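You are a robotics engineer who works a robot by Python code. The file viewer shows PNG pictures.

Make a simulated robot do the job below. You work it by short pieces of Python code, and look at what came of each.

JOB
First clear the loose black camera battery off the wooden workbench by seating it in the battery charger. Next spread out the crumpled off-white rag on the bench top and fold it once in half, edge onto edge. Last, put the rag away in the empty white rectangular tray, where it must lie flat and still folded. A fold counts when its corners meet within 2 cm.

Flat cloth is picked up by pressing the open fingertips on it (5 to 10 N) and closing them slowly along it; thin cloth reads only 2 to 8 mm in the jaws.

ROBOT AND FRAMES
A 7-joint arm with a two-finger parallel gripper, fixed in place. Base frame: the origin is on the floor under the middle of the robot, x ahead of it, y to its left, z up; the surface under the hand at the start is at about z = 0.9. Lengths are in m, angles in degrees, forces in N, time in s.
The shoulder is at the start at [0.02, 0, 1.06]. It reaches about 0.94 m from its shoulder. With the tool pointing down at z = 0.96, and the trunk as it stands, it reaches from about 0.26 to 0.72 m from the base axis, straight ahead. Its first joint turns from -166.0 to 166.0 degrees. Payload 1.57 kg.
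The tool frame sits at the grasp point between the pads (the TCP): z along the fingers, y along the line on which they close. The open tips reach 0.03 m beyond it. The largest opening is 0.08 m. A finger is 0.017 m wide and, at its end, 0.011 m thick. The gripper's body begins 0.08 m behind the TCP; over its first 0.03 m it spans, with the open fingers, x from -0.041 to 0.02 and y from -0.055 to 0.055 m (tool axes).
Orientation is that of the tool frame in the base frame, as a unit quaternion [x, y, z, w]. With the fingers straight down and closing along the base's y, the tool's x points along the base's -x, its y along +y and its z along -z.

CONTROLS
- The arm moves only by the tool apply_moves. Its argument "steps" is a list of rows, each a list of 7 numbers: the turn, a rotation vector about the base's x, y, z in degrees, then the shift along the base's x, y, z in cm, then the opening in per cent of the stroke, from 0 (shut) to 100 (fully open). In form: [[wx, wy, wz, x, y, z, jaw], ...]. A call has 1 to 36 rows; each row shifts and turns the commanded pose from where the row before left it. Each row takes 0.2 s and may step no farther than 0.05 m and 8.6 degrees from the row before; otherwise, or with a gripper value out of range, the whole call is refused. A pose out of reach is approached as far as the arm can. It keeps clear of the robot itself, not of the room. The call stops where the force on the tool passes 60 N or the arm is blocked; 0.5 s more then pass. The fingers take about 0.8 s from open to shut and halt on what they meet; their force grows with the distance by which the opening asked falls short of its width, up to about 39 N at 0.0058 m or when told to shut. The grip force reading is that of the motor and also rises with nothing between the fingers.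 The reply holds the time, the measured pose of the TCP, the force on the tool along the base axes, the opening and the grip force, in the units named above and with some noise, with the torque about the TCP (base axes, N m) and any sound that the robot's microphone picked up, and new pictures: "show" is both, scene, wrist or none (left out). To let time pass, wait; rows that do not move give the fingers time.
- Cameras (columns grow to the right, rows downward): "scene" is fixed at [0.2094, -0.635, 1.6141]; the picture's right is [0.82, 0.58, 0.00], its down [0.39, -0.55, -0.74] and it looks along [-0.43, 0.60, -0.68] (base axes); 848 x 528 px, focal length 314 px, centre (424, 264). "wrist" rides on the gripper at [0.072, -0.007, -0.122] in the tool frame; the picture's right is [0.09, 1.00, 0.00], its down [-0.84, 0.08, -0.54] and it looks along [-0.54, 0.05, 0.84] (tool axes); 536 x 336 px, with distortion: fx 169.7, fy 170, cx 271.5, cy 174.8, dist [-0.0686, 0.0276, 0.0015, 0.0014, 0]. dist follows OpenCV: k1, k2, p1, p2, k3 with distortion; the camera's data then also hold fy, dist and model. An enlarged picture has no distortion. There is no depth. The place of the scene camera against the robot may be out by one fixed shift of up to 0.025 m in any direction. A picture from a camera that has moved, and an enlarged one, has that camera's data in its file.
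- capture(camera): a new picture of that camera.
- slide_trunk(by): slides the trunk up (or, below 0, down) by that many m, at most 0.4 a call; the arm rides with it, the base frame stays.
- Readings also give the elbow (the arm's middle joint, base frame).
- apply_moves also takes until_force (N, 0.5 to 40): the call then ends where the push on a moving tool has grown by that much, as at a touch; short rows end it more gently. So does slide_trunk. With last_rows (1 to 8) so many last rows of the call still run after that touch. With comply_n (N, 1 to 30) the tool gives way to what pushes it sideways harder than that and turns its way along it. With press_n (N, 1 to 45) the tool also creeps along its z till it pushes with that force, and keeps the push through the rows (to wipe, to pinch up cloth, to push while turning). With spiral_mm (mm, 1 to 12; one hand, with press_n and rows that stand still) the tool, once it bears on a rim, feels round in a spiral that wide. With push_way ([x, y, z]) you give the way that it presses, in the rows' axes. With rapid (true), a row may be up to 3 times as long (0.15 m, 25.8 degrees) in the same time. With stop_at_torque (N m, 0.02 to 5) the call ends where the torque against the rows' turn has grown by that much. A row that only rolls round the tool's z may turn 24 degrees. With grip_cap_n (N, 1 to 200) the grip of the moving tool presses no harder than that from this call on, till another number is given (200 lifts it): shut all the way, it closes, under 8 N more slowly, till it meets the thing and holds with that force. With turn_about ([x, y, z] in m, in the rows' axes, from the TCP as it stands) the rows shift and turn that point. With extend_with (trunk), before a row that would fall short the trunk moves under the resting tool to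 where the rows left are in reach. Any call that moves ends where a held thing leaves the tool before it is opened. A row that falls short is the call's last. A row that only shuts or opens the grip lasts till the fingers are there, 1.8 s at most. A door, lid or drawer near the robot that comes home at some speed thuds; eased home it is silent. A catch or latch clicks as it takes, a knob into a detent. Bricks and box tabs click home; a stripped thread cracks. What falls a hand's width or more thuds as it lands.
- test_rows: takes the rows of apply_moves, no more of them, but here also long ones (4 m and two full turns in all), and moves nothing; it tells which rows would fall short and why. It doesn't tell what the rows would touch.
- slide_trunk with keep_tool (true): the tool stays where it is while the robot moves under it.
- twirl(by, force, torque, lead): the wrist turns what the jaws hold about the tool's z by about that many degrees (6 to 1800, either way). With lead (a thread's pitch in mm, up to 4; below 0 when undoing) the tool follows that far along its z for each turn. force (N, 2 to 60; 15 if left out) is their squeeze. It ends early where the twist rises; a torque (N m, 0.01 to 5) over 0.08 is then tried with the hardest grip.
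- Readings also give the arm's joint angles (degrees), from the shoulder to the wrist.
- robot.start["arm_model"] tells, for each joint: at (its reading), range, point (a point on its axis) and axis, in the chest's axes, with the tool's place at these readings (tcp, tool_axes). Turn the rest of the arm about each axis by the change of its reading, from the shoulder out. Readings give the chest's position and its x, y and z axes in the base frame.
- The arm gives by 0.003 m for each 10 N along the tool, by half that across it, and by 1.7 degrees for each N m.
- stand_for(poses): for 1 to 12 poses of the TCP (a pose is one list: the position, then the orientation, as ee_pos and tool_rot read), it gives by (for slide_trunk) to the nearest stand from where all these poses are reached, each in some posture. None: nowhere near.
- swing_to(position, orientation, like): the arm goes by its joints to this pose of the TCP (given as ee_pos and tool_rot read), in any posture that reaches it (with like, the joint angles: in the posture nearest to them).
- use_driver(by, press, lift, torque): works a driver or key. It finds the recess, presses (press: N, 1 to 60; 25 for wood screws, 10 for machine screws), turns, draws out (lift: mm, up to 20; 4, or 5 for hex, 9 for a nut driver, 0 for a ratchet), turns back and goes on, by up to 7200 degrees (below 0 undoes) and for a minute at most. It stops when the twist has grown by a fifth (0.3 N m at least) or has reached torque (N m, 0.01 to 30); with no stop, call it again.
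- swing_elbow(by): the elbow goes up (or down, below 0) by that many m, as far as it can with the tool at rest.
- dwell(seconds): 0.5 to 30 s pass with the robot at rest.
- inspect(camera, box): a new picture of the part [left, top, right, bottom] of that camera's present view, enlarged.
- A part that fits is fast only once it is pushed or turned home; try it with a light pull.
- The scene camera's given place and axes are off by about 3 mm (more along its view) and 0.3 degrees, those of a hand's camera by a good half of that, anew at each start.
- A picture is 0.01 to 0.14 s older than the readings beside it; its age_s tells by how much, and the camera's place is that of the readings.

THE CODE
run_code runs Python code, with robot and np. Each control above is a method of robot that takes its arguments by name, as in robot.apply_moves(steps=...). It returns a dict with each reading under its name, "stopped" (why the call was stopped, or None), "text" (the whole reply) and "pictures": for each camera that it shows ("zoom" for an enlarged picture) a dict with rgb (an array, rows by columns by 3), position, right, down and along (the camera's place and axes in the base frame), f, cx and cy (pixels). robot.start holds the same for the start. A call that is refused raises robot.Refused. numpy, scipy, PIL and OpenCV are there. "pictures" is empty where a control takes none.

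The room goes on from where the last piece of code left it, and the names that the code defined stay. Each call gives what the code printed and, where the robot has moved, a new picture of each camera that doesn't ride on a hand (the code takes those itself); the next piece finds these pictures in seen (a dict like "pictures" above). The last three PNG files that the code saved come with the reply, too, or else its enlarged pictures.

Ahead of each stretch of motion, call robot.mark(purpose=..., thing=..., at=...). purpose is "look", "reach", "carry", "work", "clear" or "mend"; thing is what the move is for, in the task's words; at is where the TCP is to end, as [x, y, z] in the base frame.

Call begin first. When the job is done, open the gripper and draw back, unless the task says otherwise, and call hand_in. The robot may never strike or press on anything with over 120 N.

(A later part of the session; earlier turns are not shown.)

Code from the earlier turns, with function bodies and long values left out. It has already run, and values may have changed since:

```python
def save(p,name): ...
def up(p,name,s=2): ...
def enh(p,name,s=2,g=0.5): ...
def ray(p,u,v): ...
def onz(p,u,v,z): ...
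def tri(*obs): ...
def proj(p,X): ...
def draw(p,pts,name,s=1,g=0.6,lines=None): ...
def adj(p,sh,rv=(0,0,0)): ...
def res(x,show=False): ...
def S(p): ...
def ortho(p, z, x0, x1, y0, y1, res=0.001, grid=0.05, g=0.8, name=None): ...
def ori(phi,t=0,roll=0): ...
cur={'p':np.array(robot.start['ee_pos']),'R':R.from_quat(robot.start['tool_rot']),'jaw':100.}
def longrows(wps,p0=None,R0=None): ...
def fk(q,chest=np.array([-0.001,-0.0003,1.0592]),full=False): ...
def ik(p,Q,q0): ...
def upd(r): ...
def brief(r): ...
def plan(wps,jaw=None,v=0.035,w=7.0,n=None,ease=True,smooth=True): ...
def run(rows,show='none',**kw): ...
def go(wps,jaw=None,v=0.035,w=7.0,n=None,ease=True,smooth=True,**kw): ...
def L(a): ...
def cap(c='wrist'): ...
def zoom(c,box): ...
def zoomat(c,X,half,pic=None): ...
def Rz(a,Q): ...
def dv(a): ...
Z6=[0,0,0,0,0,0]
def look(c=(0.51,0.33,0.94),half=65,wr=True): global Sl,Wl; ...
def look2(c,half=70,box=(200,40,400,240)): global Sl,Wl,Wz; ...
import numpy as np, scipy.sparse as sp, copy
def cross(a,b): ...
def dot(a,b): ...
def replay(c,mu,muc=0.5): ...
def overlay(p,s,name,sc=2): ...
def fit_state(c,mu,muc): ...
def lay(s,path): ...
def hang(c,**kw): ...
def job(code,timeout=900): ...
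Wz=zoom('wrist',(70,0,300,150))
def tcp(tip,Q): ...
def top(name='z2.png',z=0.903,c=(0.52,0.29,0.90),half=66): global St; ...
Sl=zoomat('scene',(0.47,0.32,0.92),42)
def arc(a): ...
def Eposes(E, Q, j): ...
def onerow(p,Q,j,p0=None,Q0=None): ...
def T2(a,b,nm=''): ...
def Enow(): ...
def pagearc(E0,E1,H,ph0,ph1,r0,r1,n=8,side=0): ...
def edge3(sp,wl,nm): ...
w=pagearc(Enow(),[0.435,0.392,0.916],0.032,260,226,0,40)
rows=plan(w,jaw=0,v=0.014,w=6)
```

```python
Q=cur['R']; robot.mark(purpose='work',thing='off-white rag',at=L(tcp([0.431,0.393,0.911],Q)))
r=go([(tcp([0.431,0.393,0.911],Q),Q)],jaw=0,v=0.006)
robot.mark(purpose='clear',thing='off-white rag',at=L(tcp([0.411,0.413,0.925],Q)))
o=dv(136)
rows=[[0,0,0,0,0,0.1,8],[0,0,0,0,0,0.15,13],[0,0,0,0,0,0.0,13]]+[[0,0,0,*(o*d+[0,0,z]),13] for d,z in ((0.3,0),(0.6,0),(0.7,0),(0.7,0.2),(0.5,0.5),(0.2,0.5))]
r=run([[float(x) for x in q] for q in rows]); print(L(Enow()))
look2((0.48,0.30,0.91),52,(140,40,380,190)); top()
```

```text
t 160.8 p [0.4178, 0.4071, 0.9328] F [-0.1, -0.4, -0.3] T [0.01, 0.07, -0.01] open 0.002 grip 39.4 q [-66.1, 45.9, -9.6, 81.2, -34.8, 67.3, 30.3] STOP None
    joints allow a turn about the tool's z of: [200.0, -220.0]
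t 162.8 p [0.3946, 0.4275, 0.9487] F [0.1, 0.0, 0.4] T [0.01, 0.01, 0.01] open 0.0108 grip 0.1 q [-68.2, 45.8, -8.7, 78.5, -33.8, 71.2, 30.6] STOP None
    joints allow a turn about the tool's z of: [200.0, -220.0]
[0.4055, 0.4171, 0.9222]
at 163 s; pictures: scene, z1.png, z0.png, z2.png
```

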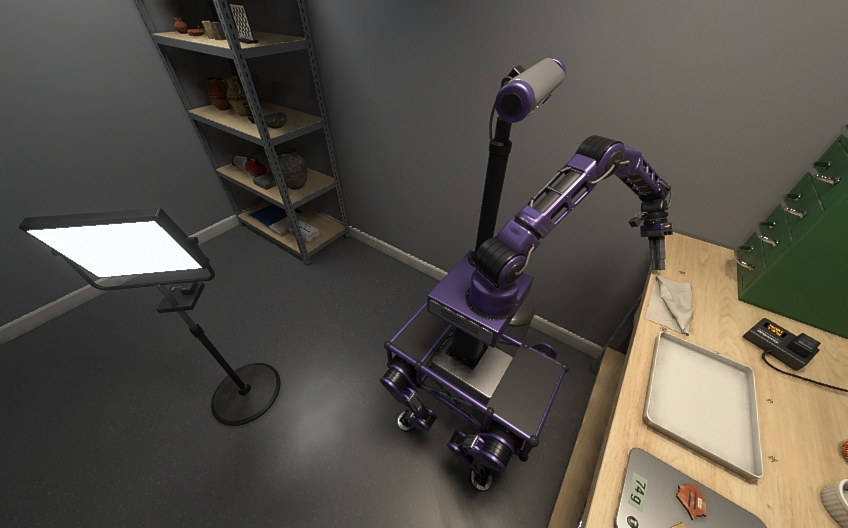

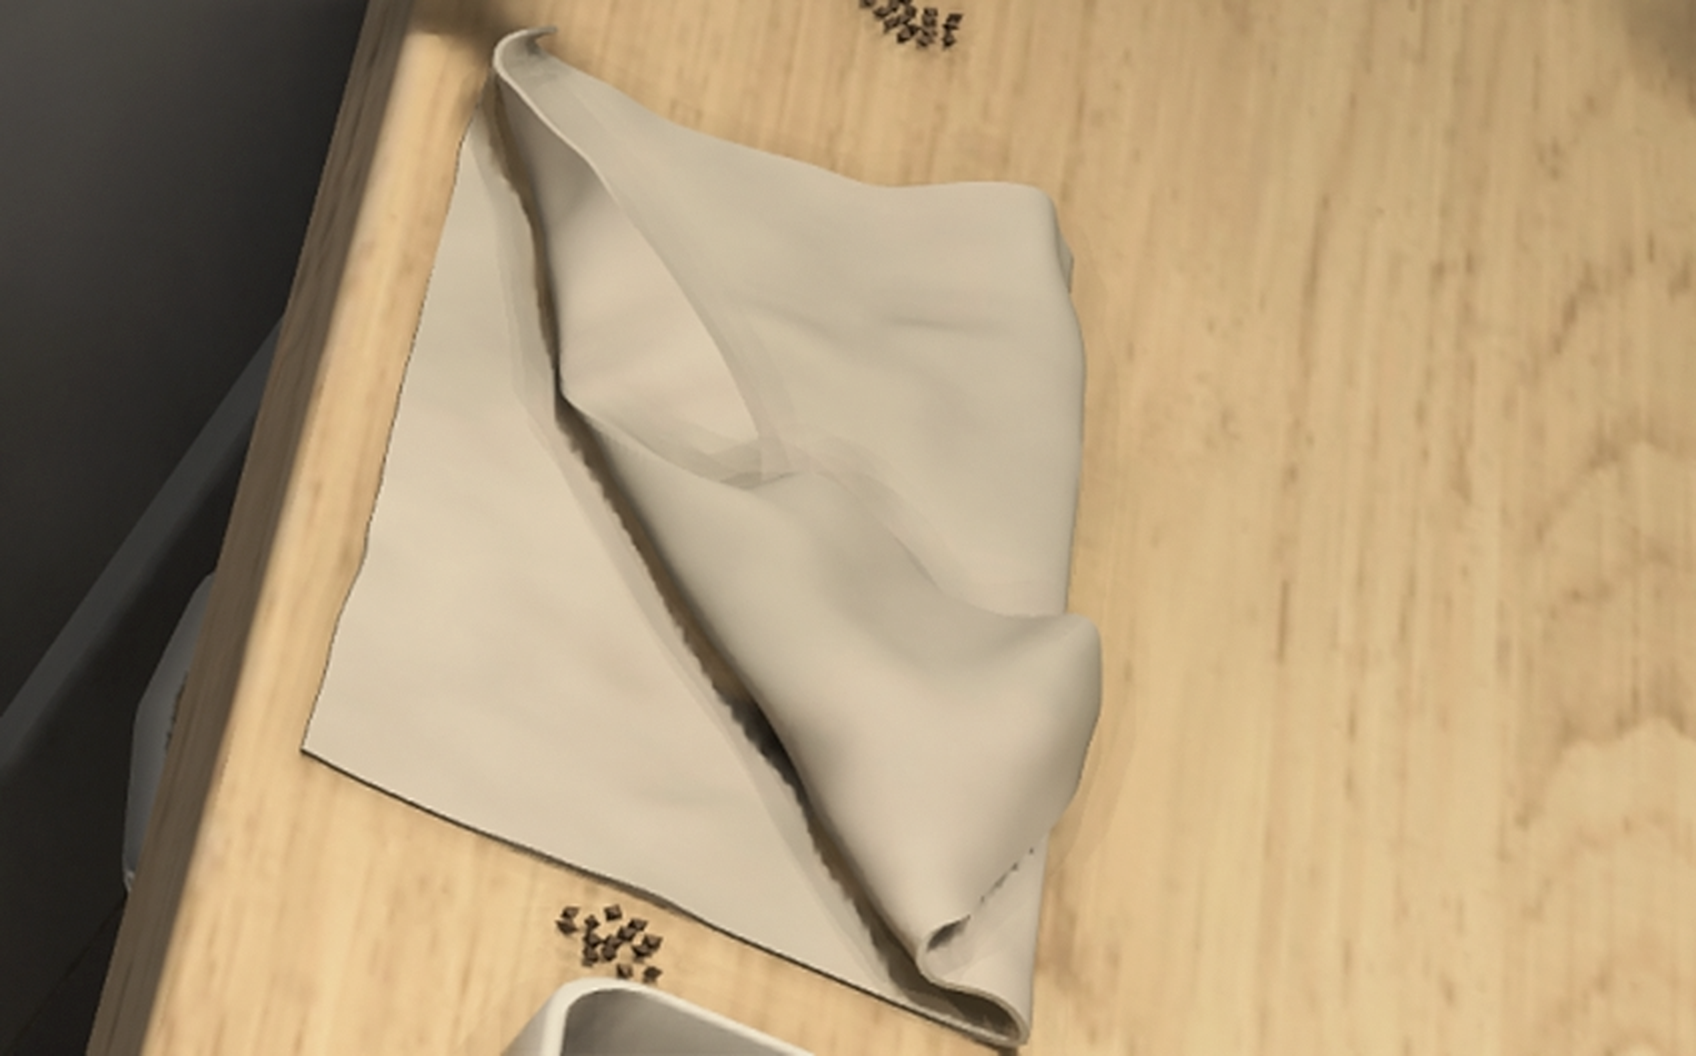

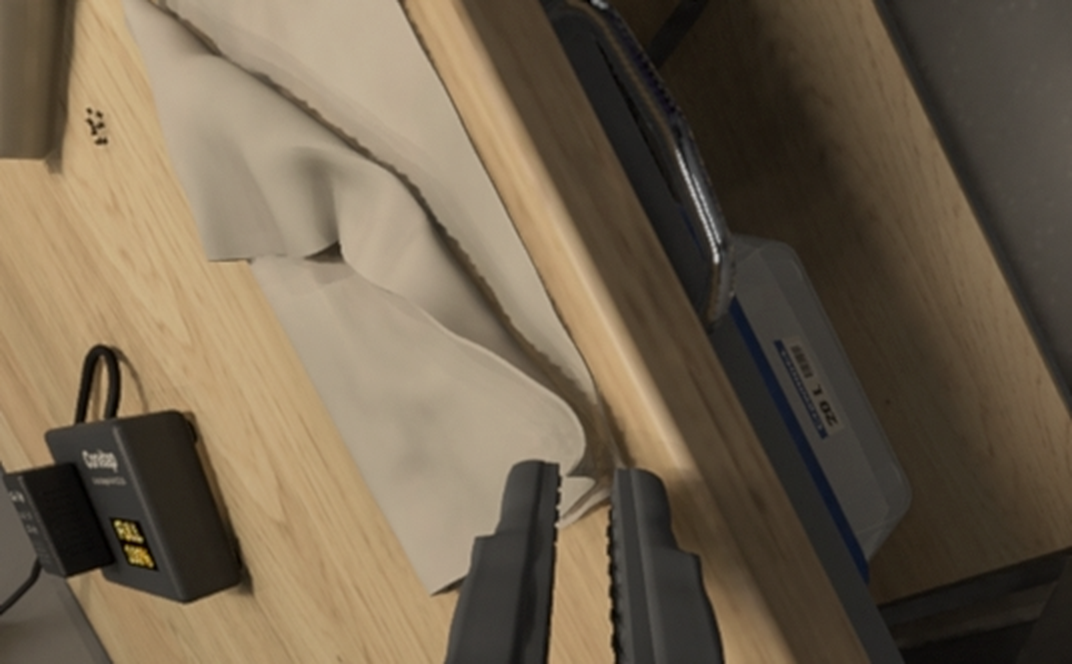

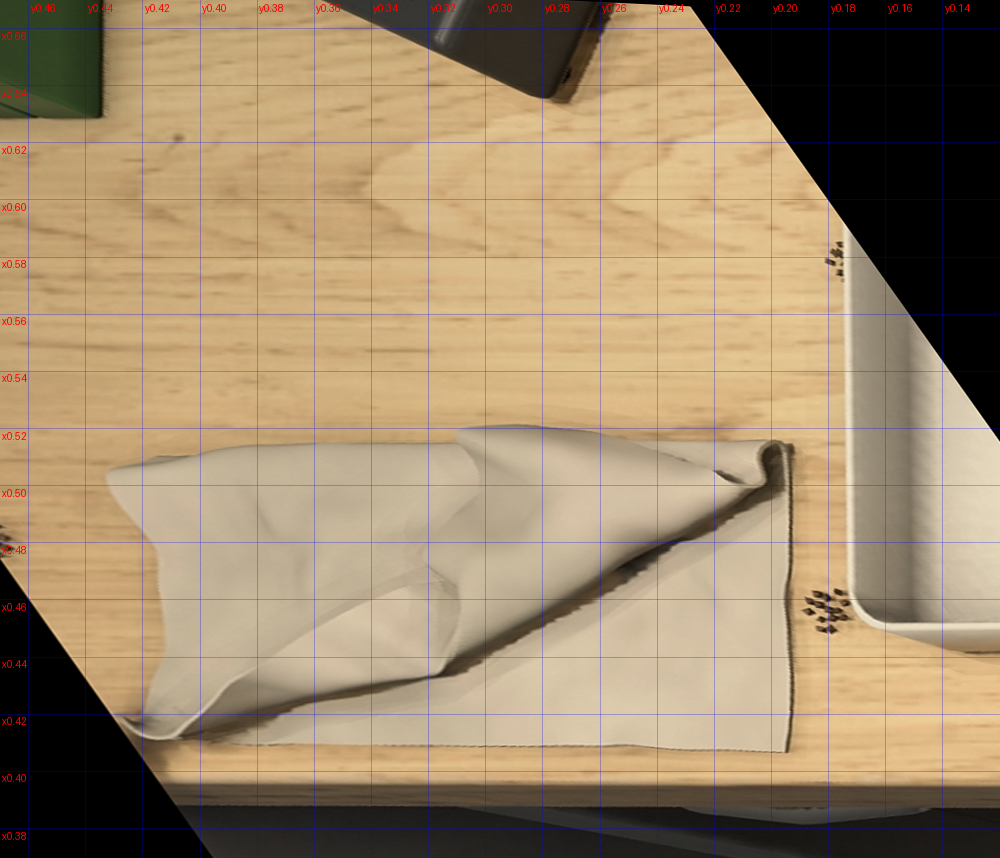

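```python
Qc=ori(193,0,47); pc=Eposes([0.492,0.318,0.924],Qc,32)
w=[([0.396,0.426,0.970],ori(223,0,41)),([0.445,0.385,0.975],ori(206,0,44)),(pc,Qc)]
rows=plan(w,jaw=32,v=0.028,w=7); print(L(pc),robot.test_rows(steps=rows)['text'])
robot.mark(purpose='reach',thing='off-white rag',at=L(pc))
r=run(rows); print(L(Enow()))
look2((0.495,0.285,0.915),34,(170,75,350,187))
```

```text
[0.489, 0.3309, 0.9538] every row is in reach
t 165.0 p [0.4902, 0.3292, 0.9525] F [0.6, -0.6, 0.8] T [0.01, 0.01, 0.02] open 0.026 grip 0.1 q [-55.8, 58.2, -15.5, 58.1, -25.6, 91.9, 37.1] STOP None
    joints allow a turn about the tool's z of: [170.0, -220.0]
[0.493, 0.3165, 0.9225]
at 165 s; pictures: scene, z1.png, z0.png
```

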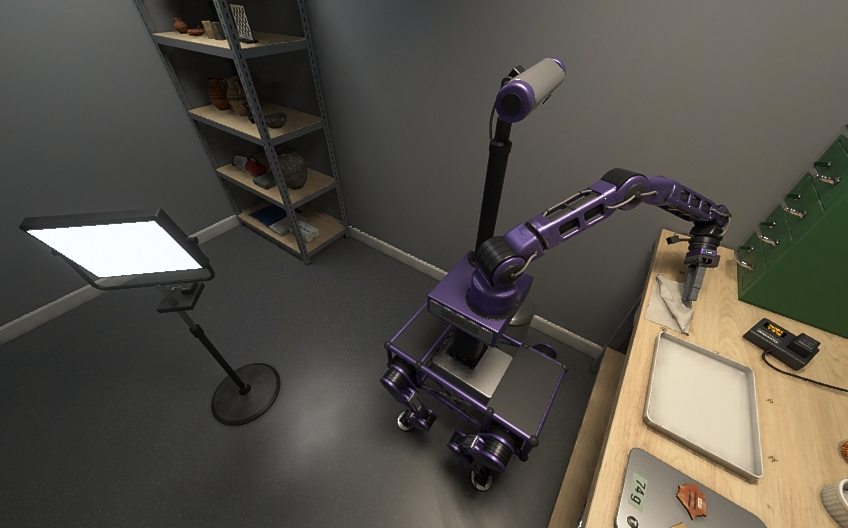

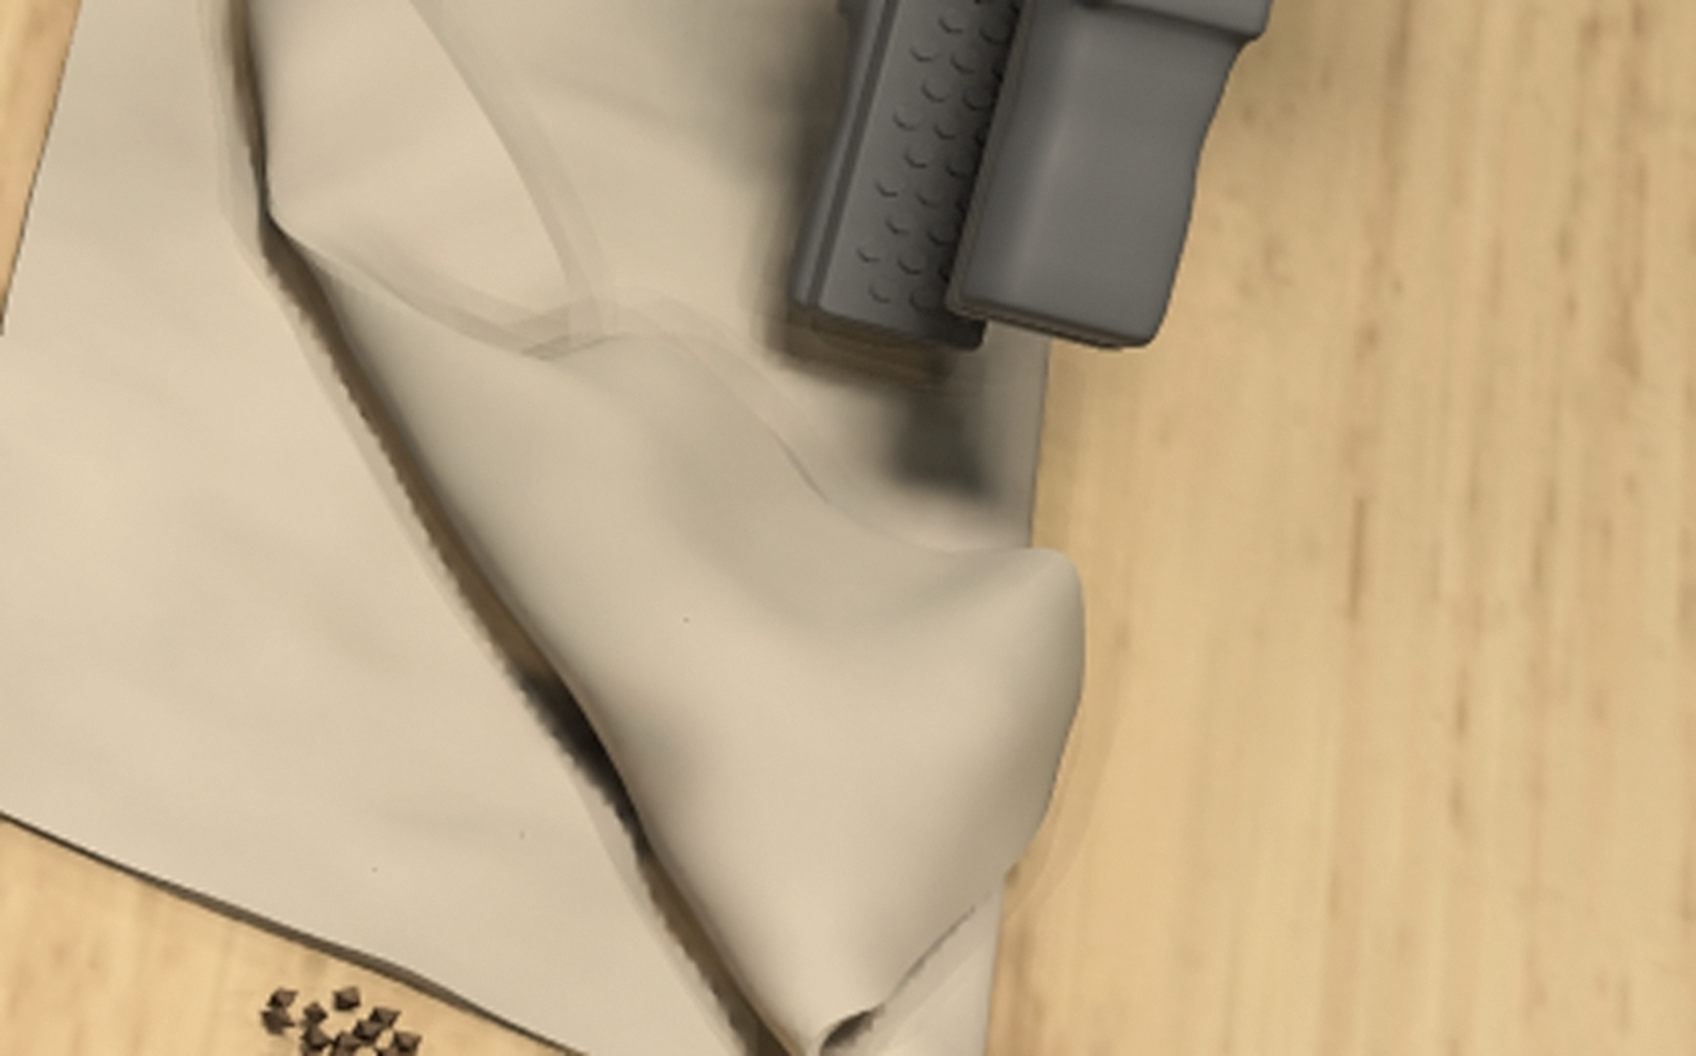

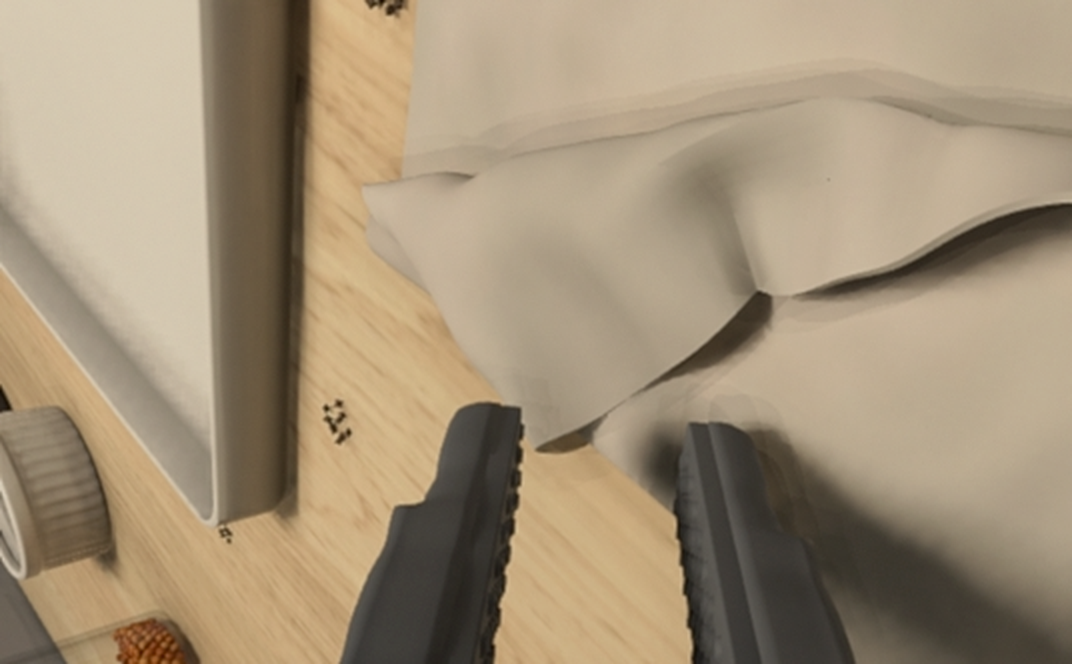

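```python
T2((1055,551),(535,449),'peak'); T2((818,305),(690,423),'lowE'); T2((950,300),(521,407),'upE')
edge3([(1000,549),(950,553),(890,540),(825,498),(760,418),(700,362),(650,335)],[(535,449),(580,428),(610,410),(650,385),(700,350),(735,318),(757,290)],'half')
print(L(cur['p']+cur['R'].apply([0.0085,0.013,0.03])))
```

```text
peak [0.509, 0.283, 0.9246] [0.0001 0.     0.0001] tool [-0.0082, -0.0133, 0.055]
lowE [0.4837, 0.314, 0.9221] [-0.0004 -0.0001 -0.0002] tool [0.0096, 0.0131, 0.0305]
upE [0.4878, 0.2954, 0.9431] [-0.0006 -0.0001 -0.0004] tool [0.0097, -0.0153, 0.0301]
half (1000, 549) [0.5055, 0.2853, 0.9201] 0.0
half (950, 553) [0.5025, 0.2869, 0.9157] 0.0
half (890, 540) [0.4979, 0.2895, 0.9123] 0.0
half (825, 498) [0.4915, 0.2939, 0.9112] 0.0
half (760, 418) [0.4831, 0.3004, 0.9139] 0.0
half (700, 362) [0.4761, 0.3055, 0.9146] 0.0
half (650, 335) [0.471, 0.3079, 0.9139] 0.0
[0.4847, 0.3146, 0.9225]
at 165 s; pictures: none, as the robot has not moved
```

```python
Qd=ori(90); pd=np.array([0.509,0.276,0.962])
w=[([0.496,0.315,0.975],ori(165,0,32)),([0.506,0.286,0.976],ori(115,0,8)),(pd,Qd)]
rows=plan(w,jaw=38,v=0.028,w=8); print(len(rows),robot.test_rows(steps=rows)['text'])
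robot.mark(purpose='reach',thing='off-white rag',at=[0.509,0.276,0.94])
r=run(rows)
look2((0.495,0.275,0.915),34,(195,75,355,175))
```

```text
18 every row is in reach
t 168.9 p [0.5082, 0.2768, 0.9627] F [-1.9, -0.5, 0.5] T [0.02, -0.03, 0.01] open 0.0299 grip 0.0 q [-46.5, 38.5, -25.5, 83.5, 17.3, 62.4, 107.5] STOP None
    joints allow a turn about the tool's z of: [90.0, -330.0]
at 169 s; pictures: scene, z1.png, z0.png
```

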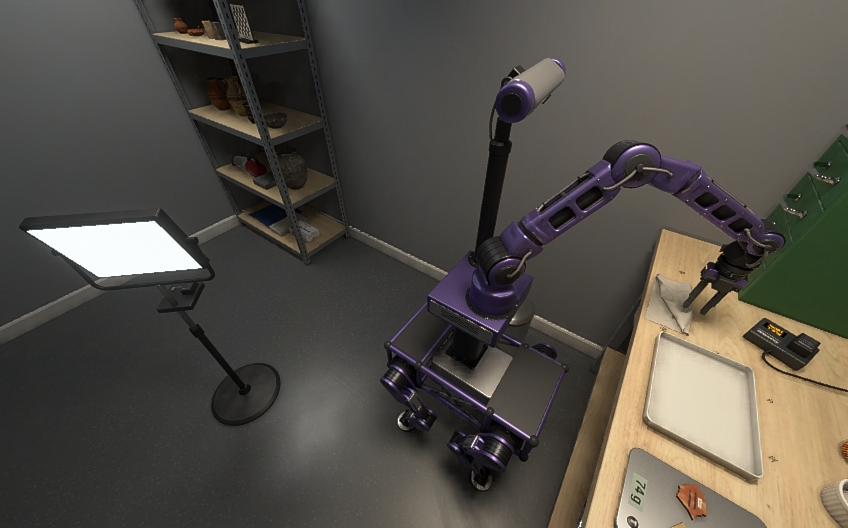

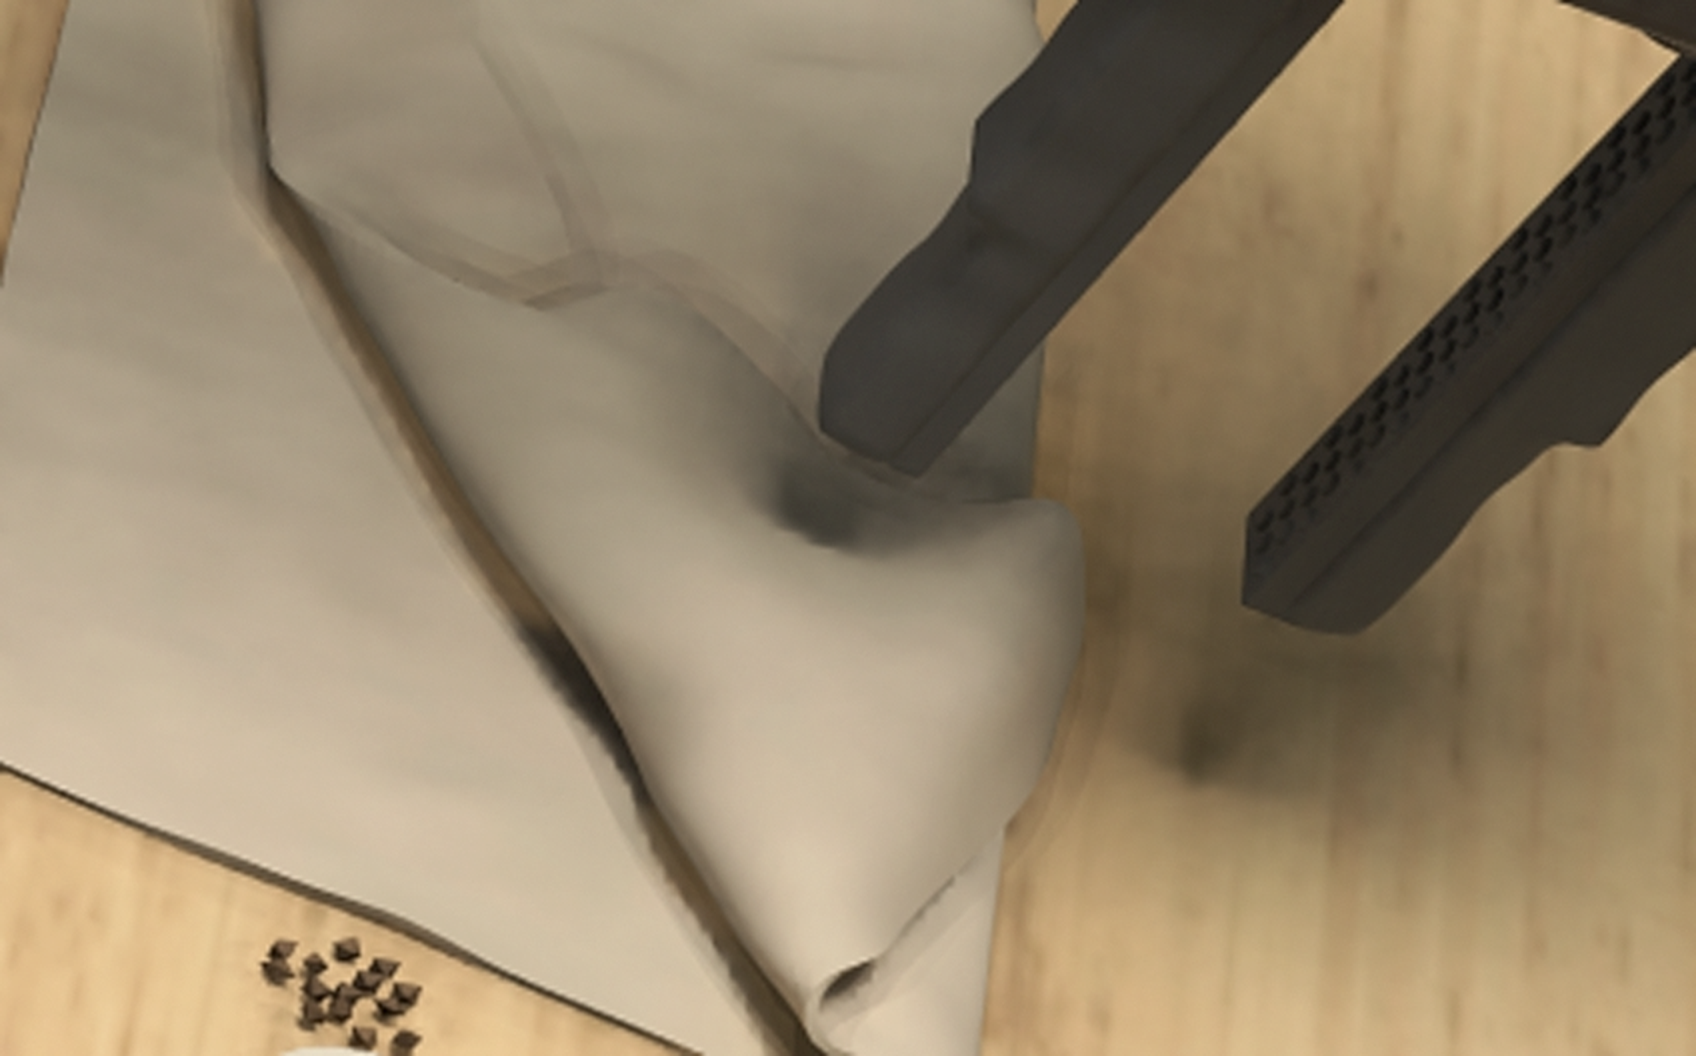

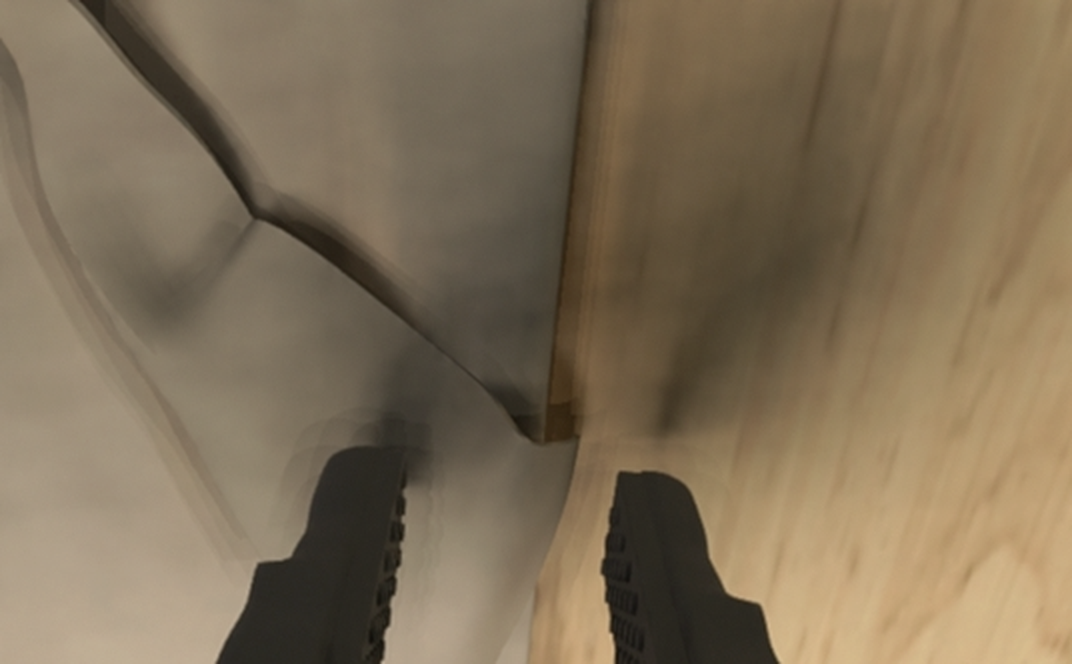

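```python
pk=T2((1055,502),(540,442),'peak')
for z in (0.902,0.906,0.91,0.914,0.918,0.922):
    X=onz(Wz,578/2,435/2,z); print(L(X),np.round(proj(Sl,X)[0]*2),round(np.linalg.norm(X-pk),4))
Wb=zoom('wrist',(235,110,325,166)); enh(Wb,'z0.png',2,0.7)
```

```text
peak [0.5112, 0.285, 0.9229] [ 0.0015 -0.0003  0.0002] tool [0.0086, 0.0032, 0.0397]
[0.5203, 0.2783, 0.902] [1055.  693.] 0.0238
[0.5199, 0.2799, 0.906] [1072.  662.] 0.0197
[0.5196, 0.2814, 0.91] [1089.  630.] 0.0158
[0.5192, 0.2829, 0.914] [1106.  599.] 0.0122
[0.5188, 0.2845, 0.918] [1123.  568.] 0.0091
[0.5185, 0.286, 0.922] [1140.  536.] 0.0074
at 169 s; pictures: z0.png
```

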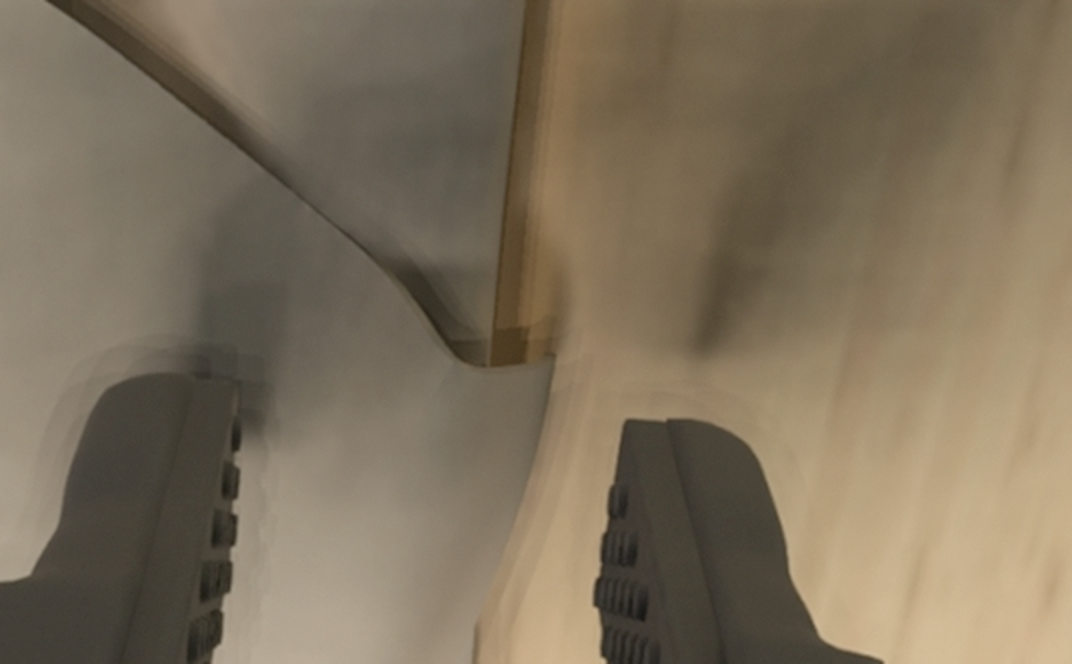

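```python
r=go([([0.5095,0.2755,0.9405],Qd)],jaw=38,v=0.01)
robot.mark(purpose='work',thing='off-white rag',at=[0.5095,0.2755,0.942])
r=run([Z6+[31],Z6+[24],[0,0,0,0,0,0.05,17],[0,0,0,0,0,0.05,10],Z6+[3],Z6+[0],Z6+[0]])
look2((0.495,0.275,0.915),34,(195,75,355,175))
```

```text
t 170.0 p [0.5097, 0.2768, 0.9397] F [0.6, 0.0, 0.0] T [-0.03, 0.02, 0.01] open 0.0299 grip 0.1 q [-45.9, 39.6, -24.7, 85.6, 18.6, 58.5, 106.4] STOP None
    joints allow a turn about the tool's z of: [90.0, -330.0]
t 177.7 p [0.51, 0.2757, 0.9415] F [0.0, 0.5, 0.3] T [-0.03, 0.0, 0.02] open 0.0027 grip 15.4 q [-45.8, 39.5, -24.7, 85.4, 18.5, 58.7, 106.4] STOP None
    mean force: [0.07, 0.04, 0.07]
    joints allow a turn about the tool's z of: [90.0, -330.0]
at 178 s; pictures: scene, z1.png, z0.png
```

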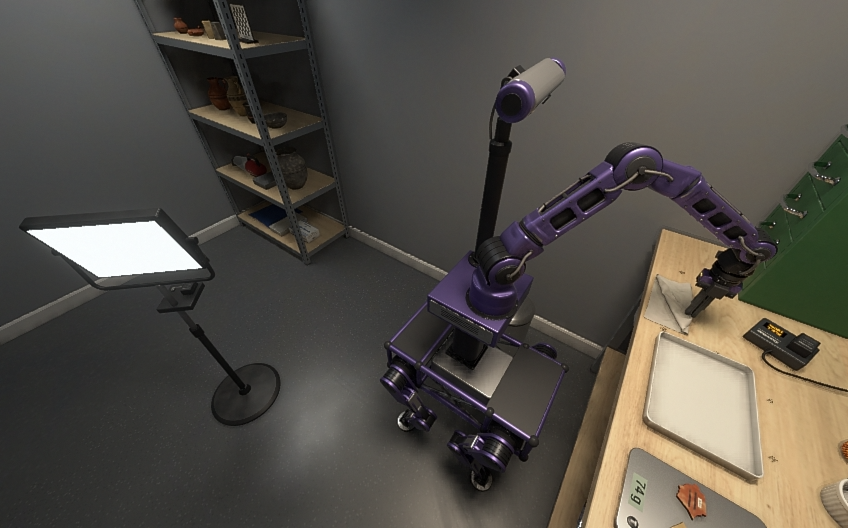

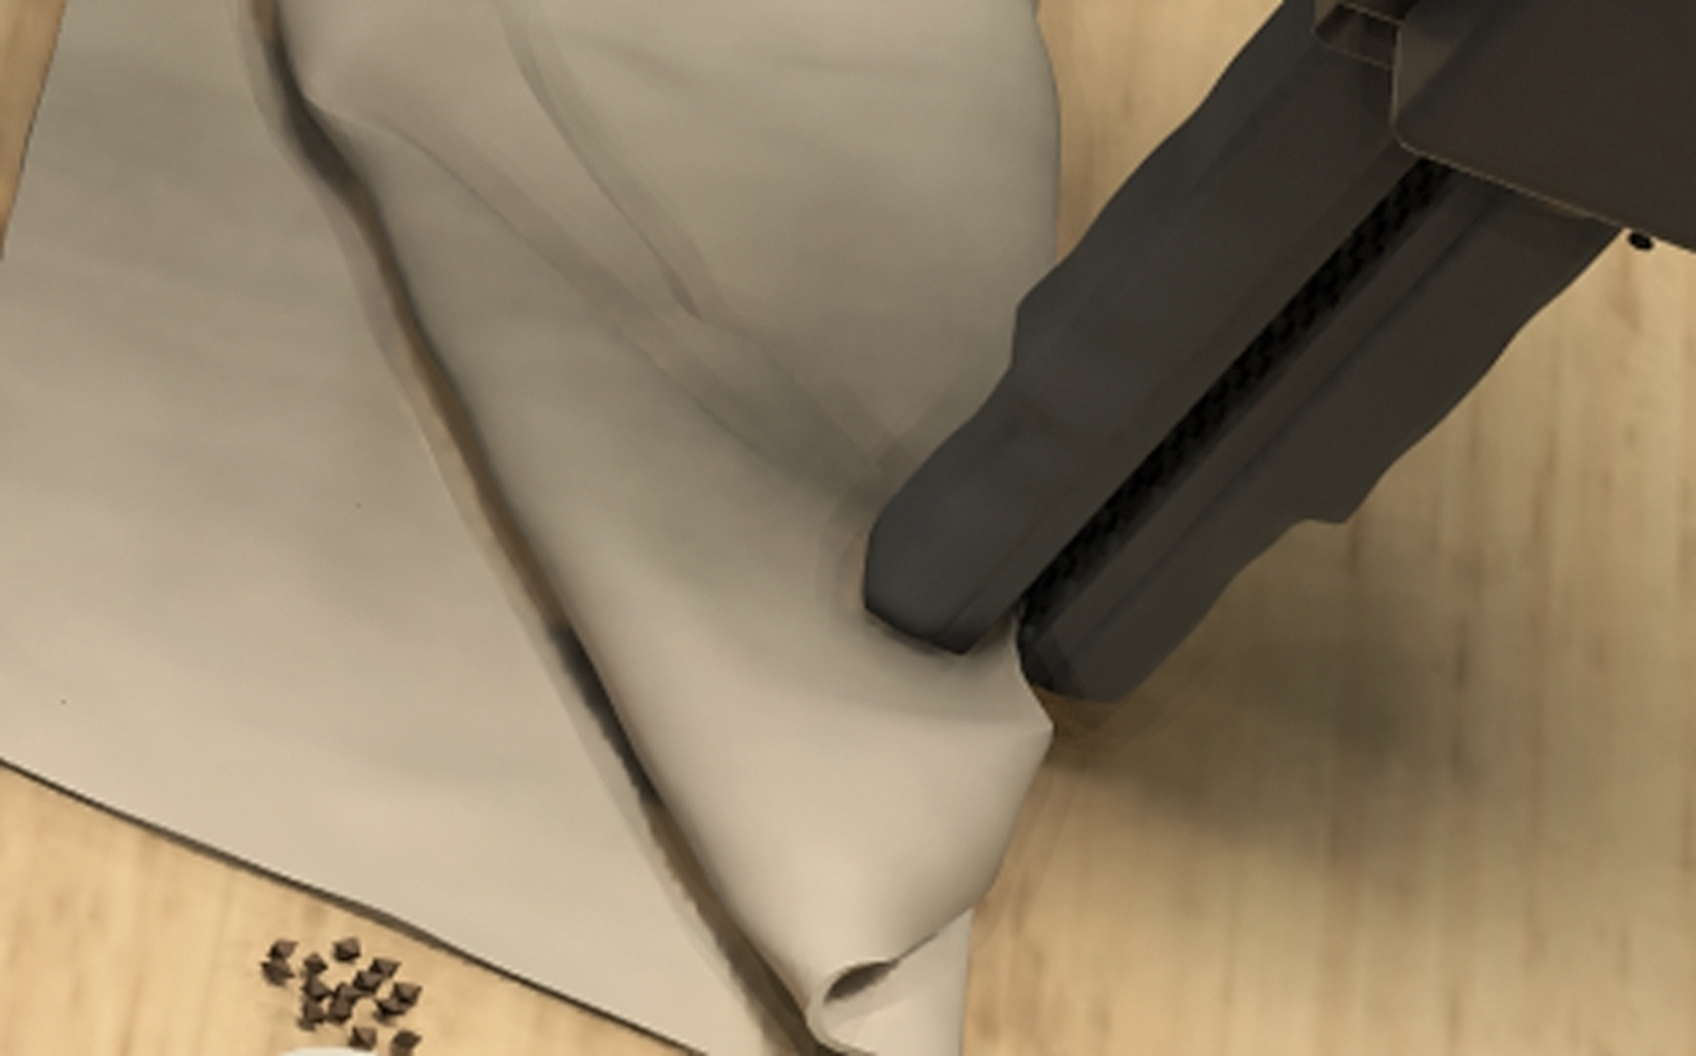

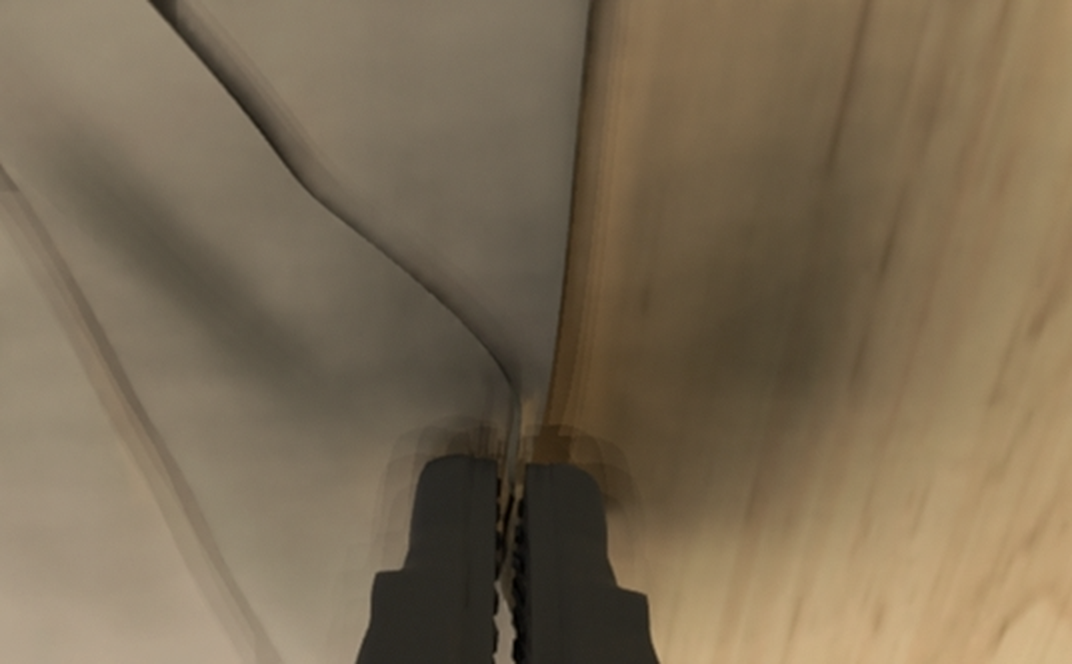

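```python
w=pagearc(Enow(),[0.416,0.236,0.912],0.046,90,180,0,0)
robot.mark(purpose='work',thing='off-white rag',at=L(w[-1][0]))
r=go(w[:4],jaw=0,v=0.016,w=7); print(L(Enow()))
look2((0.47,0.30,0.915),52,(110,0,430,200)); top()
```

```text
t 179.7 p [0.4623, 0.2571, 0.9868] F [0.6, 0.4, -0.4] T [0.0, -0.01, -0.02] open 0.0027 grip 15.5 q [-42.8, 27.6, -16.7, 95.0, 8.5, 58.5, 68.9] STOP None
    joints allow a turn about the tool's z of: [140.0, -290.0]
[0.4615, 0.256, 0.9568]
at 180 s; pictures: scene, z1.png, z0.png, z2.png
```

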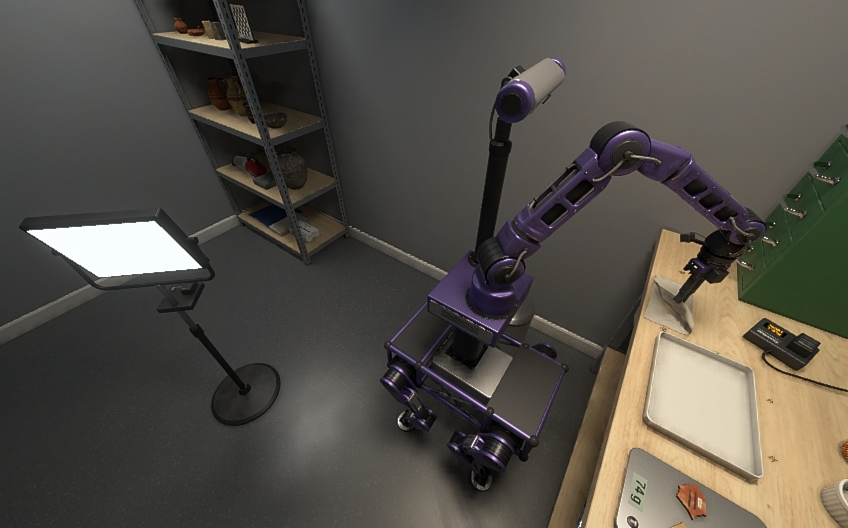

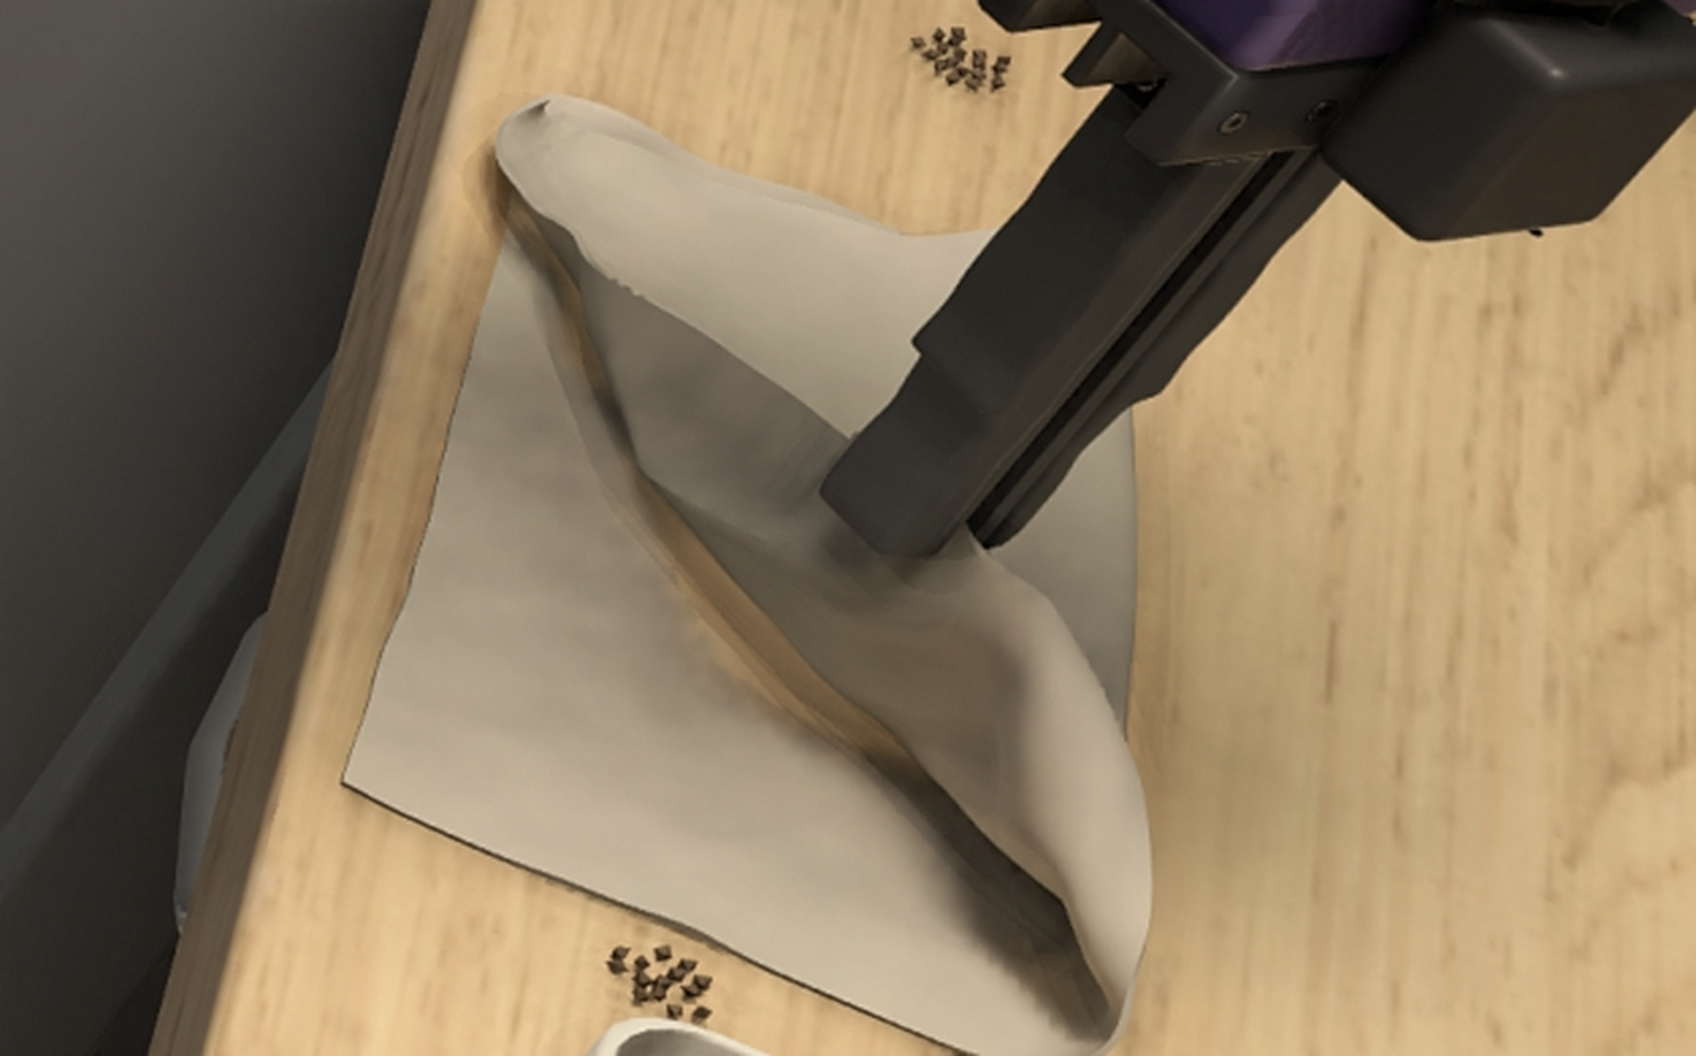

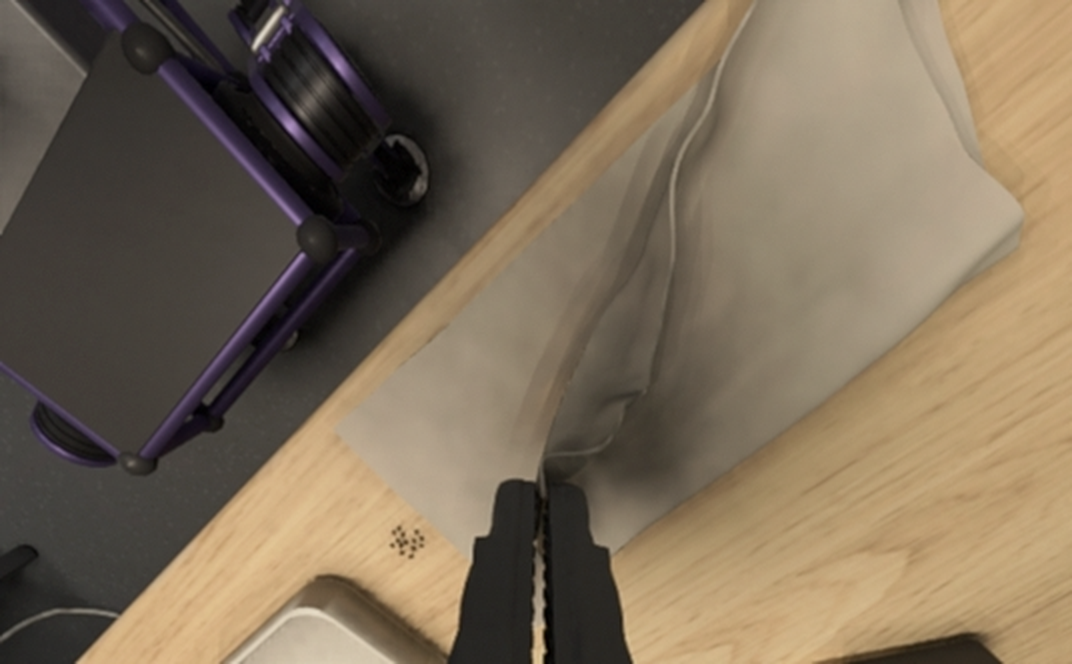

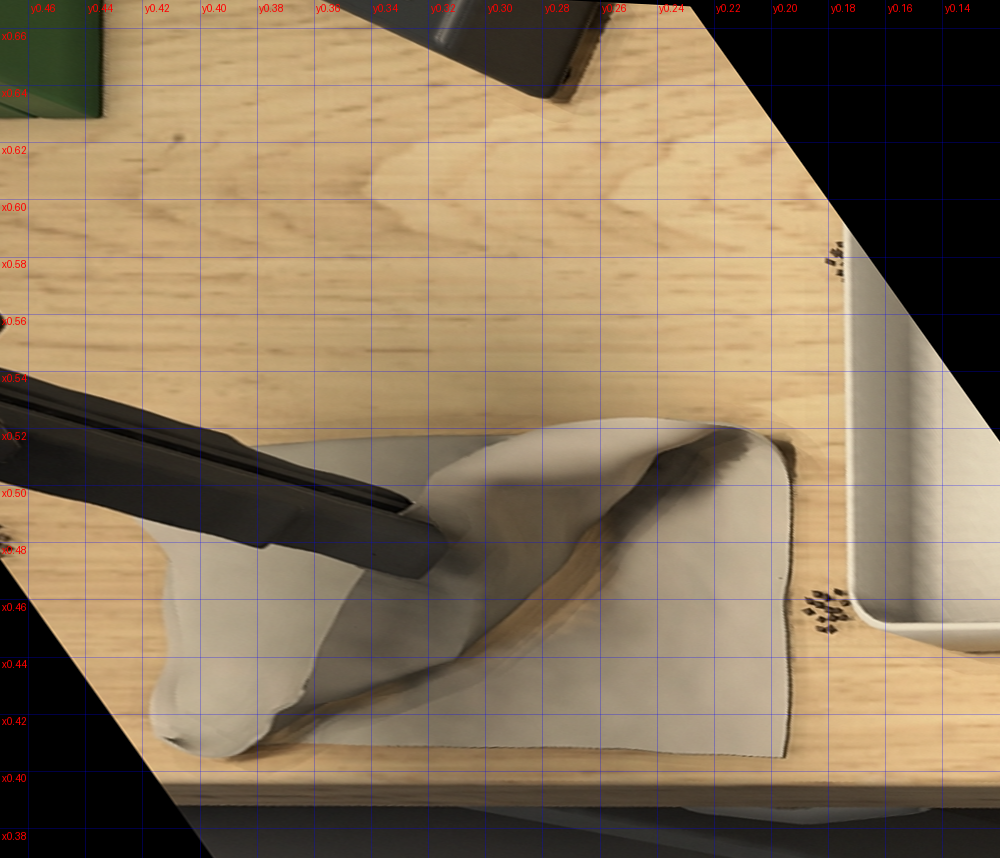

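```python
w=pagearc([0.510,0.2757,0.9115],[0.414,0.238,0.913],0.044,90,180,0,0)
r=go(w[4:],jaw=0,v=0.016,w=7); print(L(Enow()))
look2((0.47,0.30,0.915),52,(150,70,410,232)); top()
```

```text
t 182.1 p [0.4149, 0.2374, 0.9434] F [0.5, -0.2, 0.3] T [0.01, 0.0, -0.02] open 0.0027 grip 14.8 q [-36.5, 23.6, -6.6, 108.6, 3.6, 47.9, 27.9] STOP None
    joints allow a turn about the tool's z of: [190.0, -250.0]
[0.4148, 0.236, 0.9134]
at 182 s; pictures: scene, z1.png, z0.png, z2.png
```

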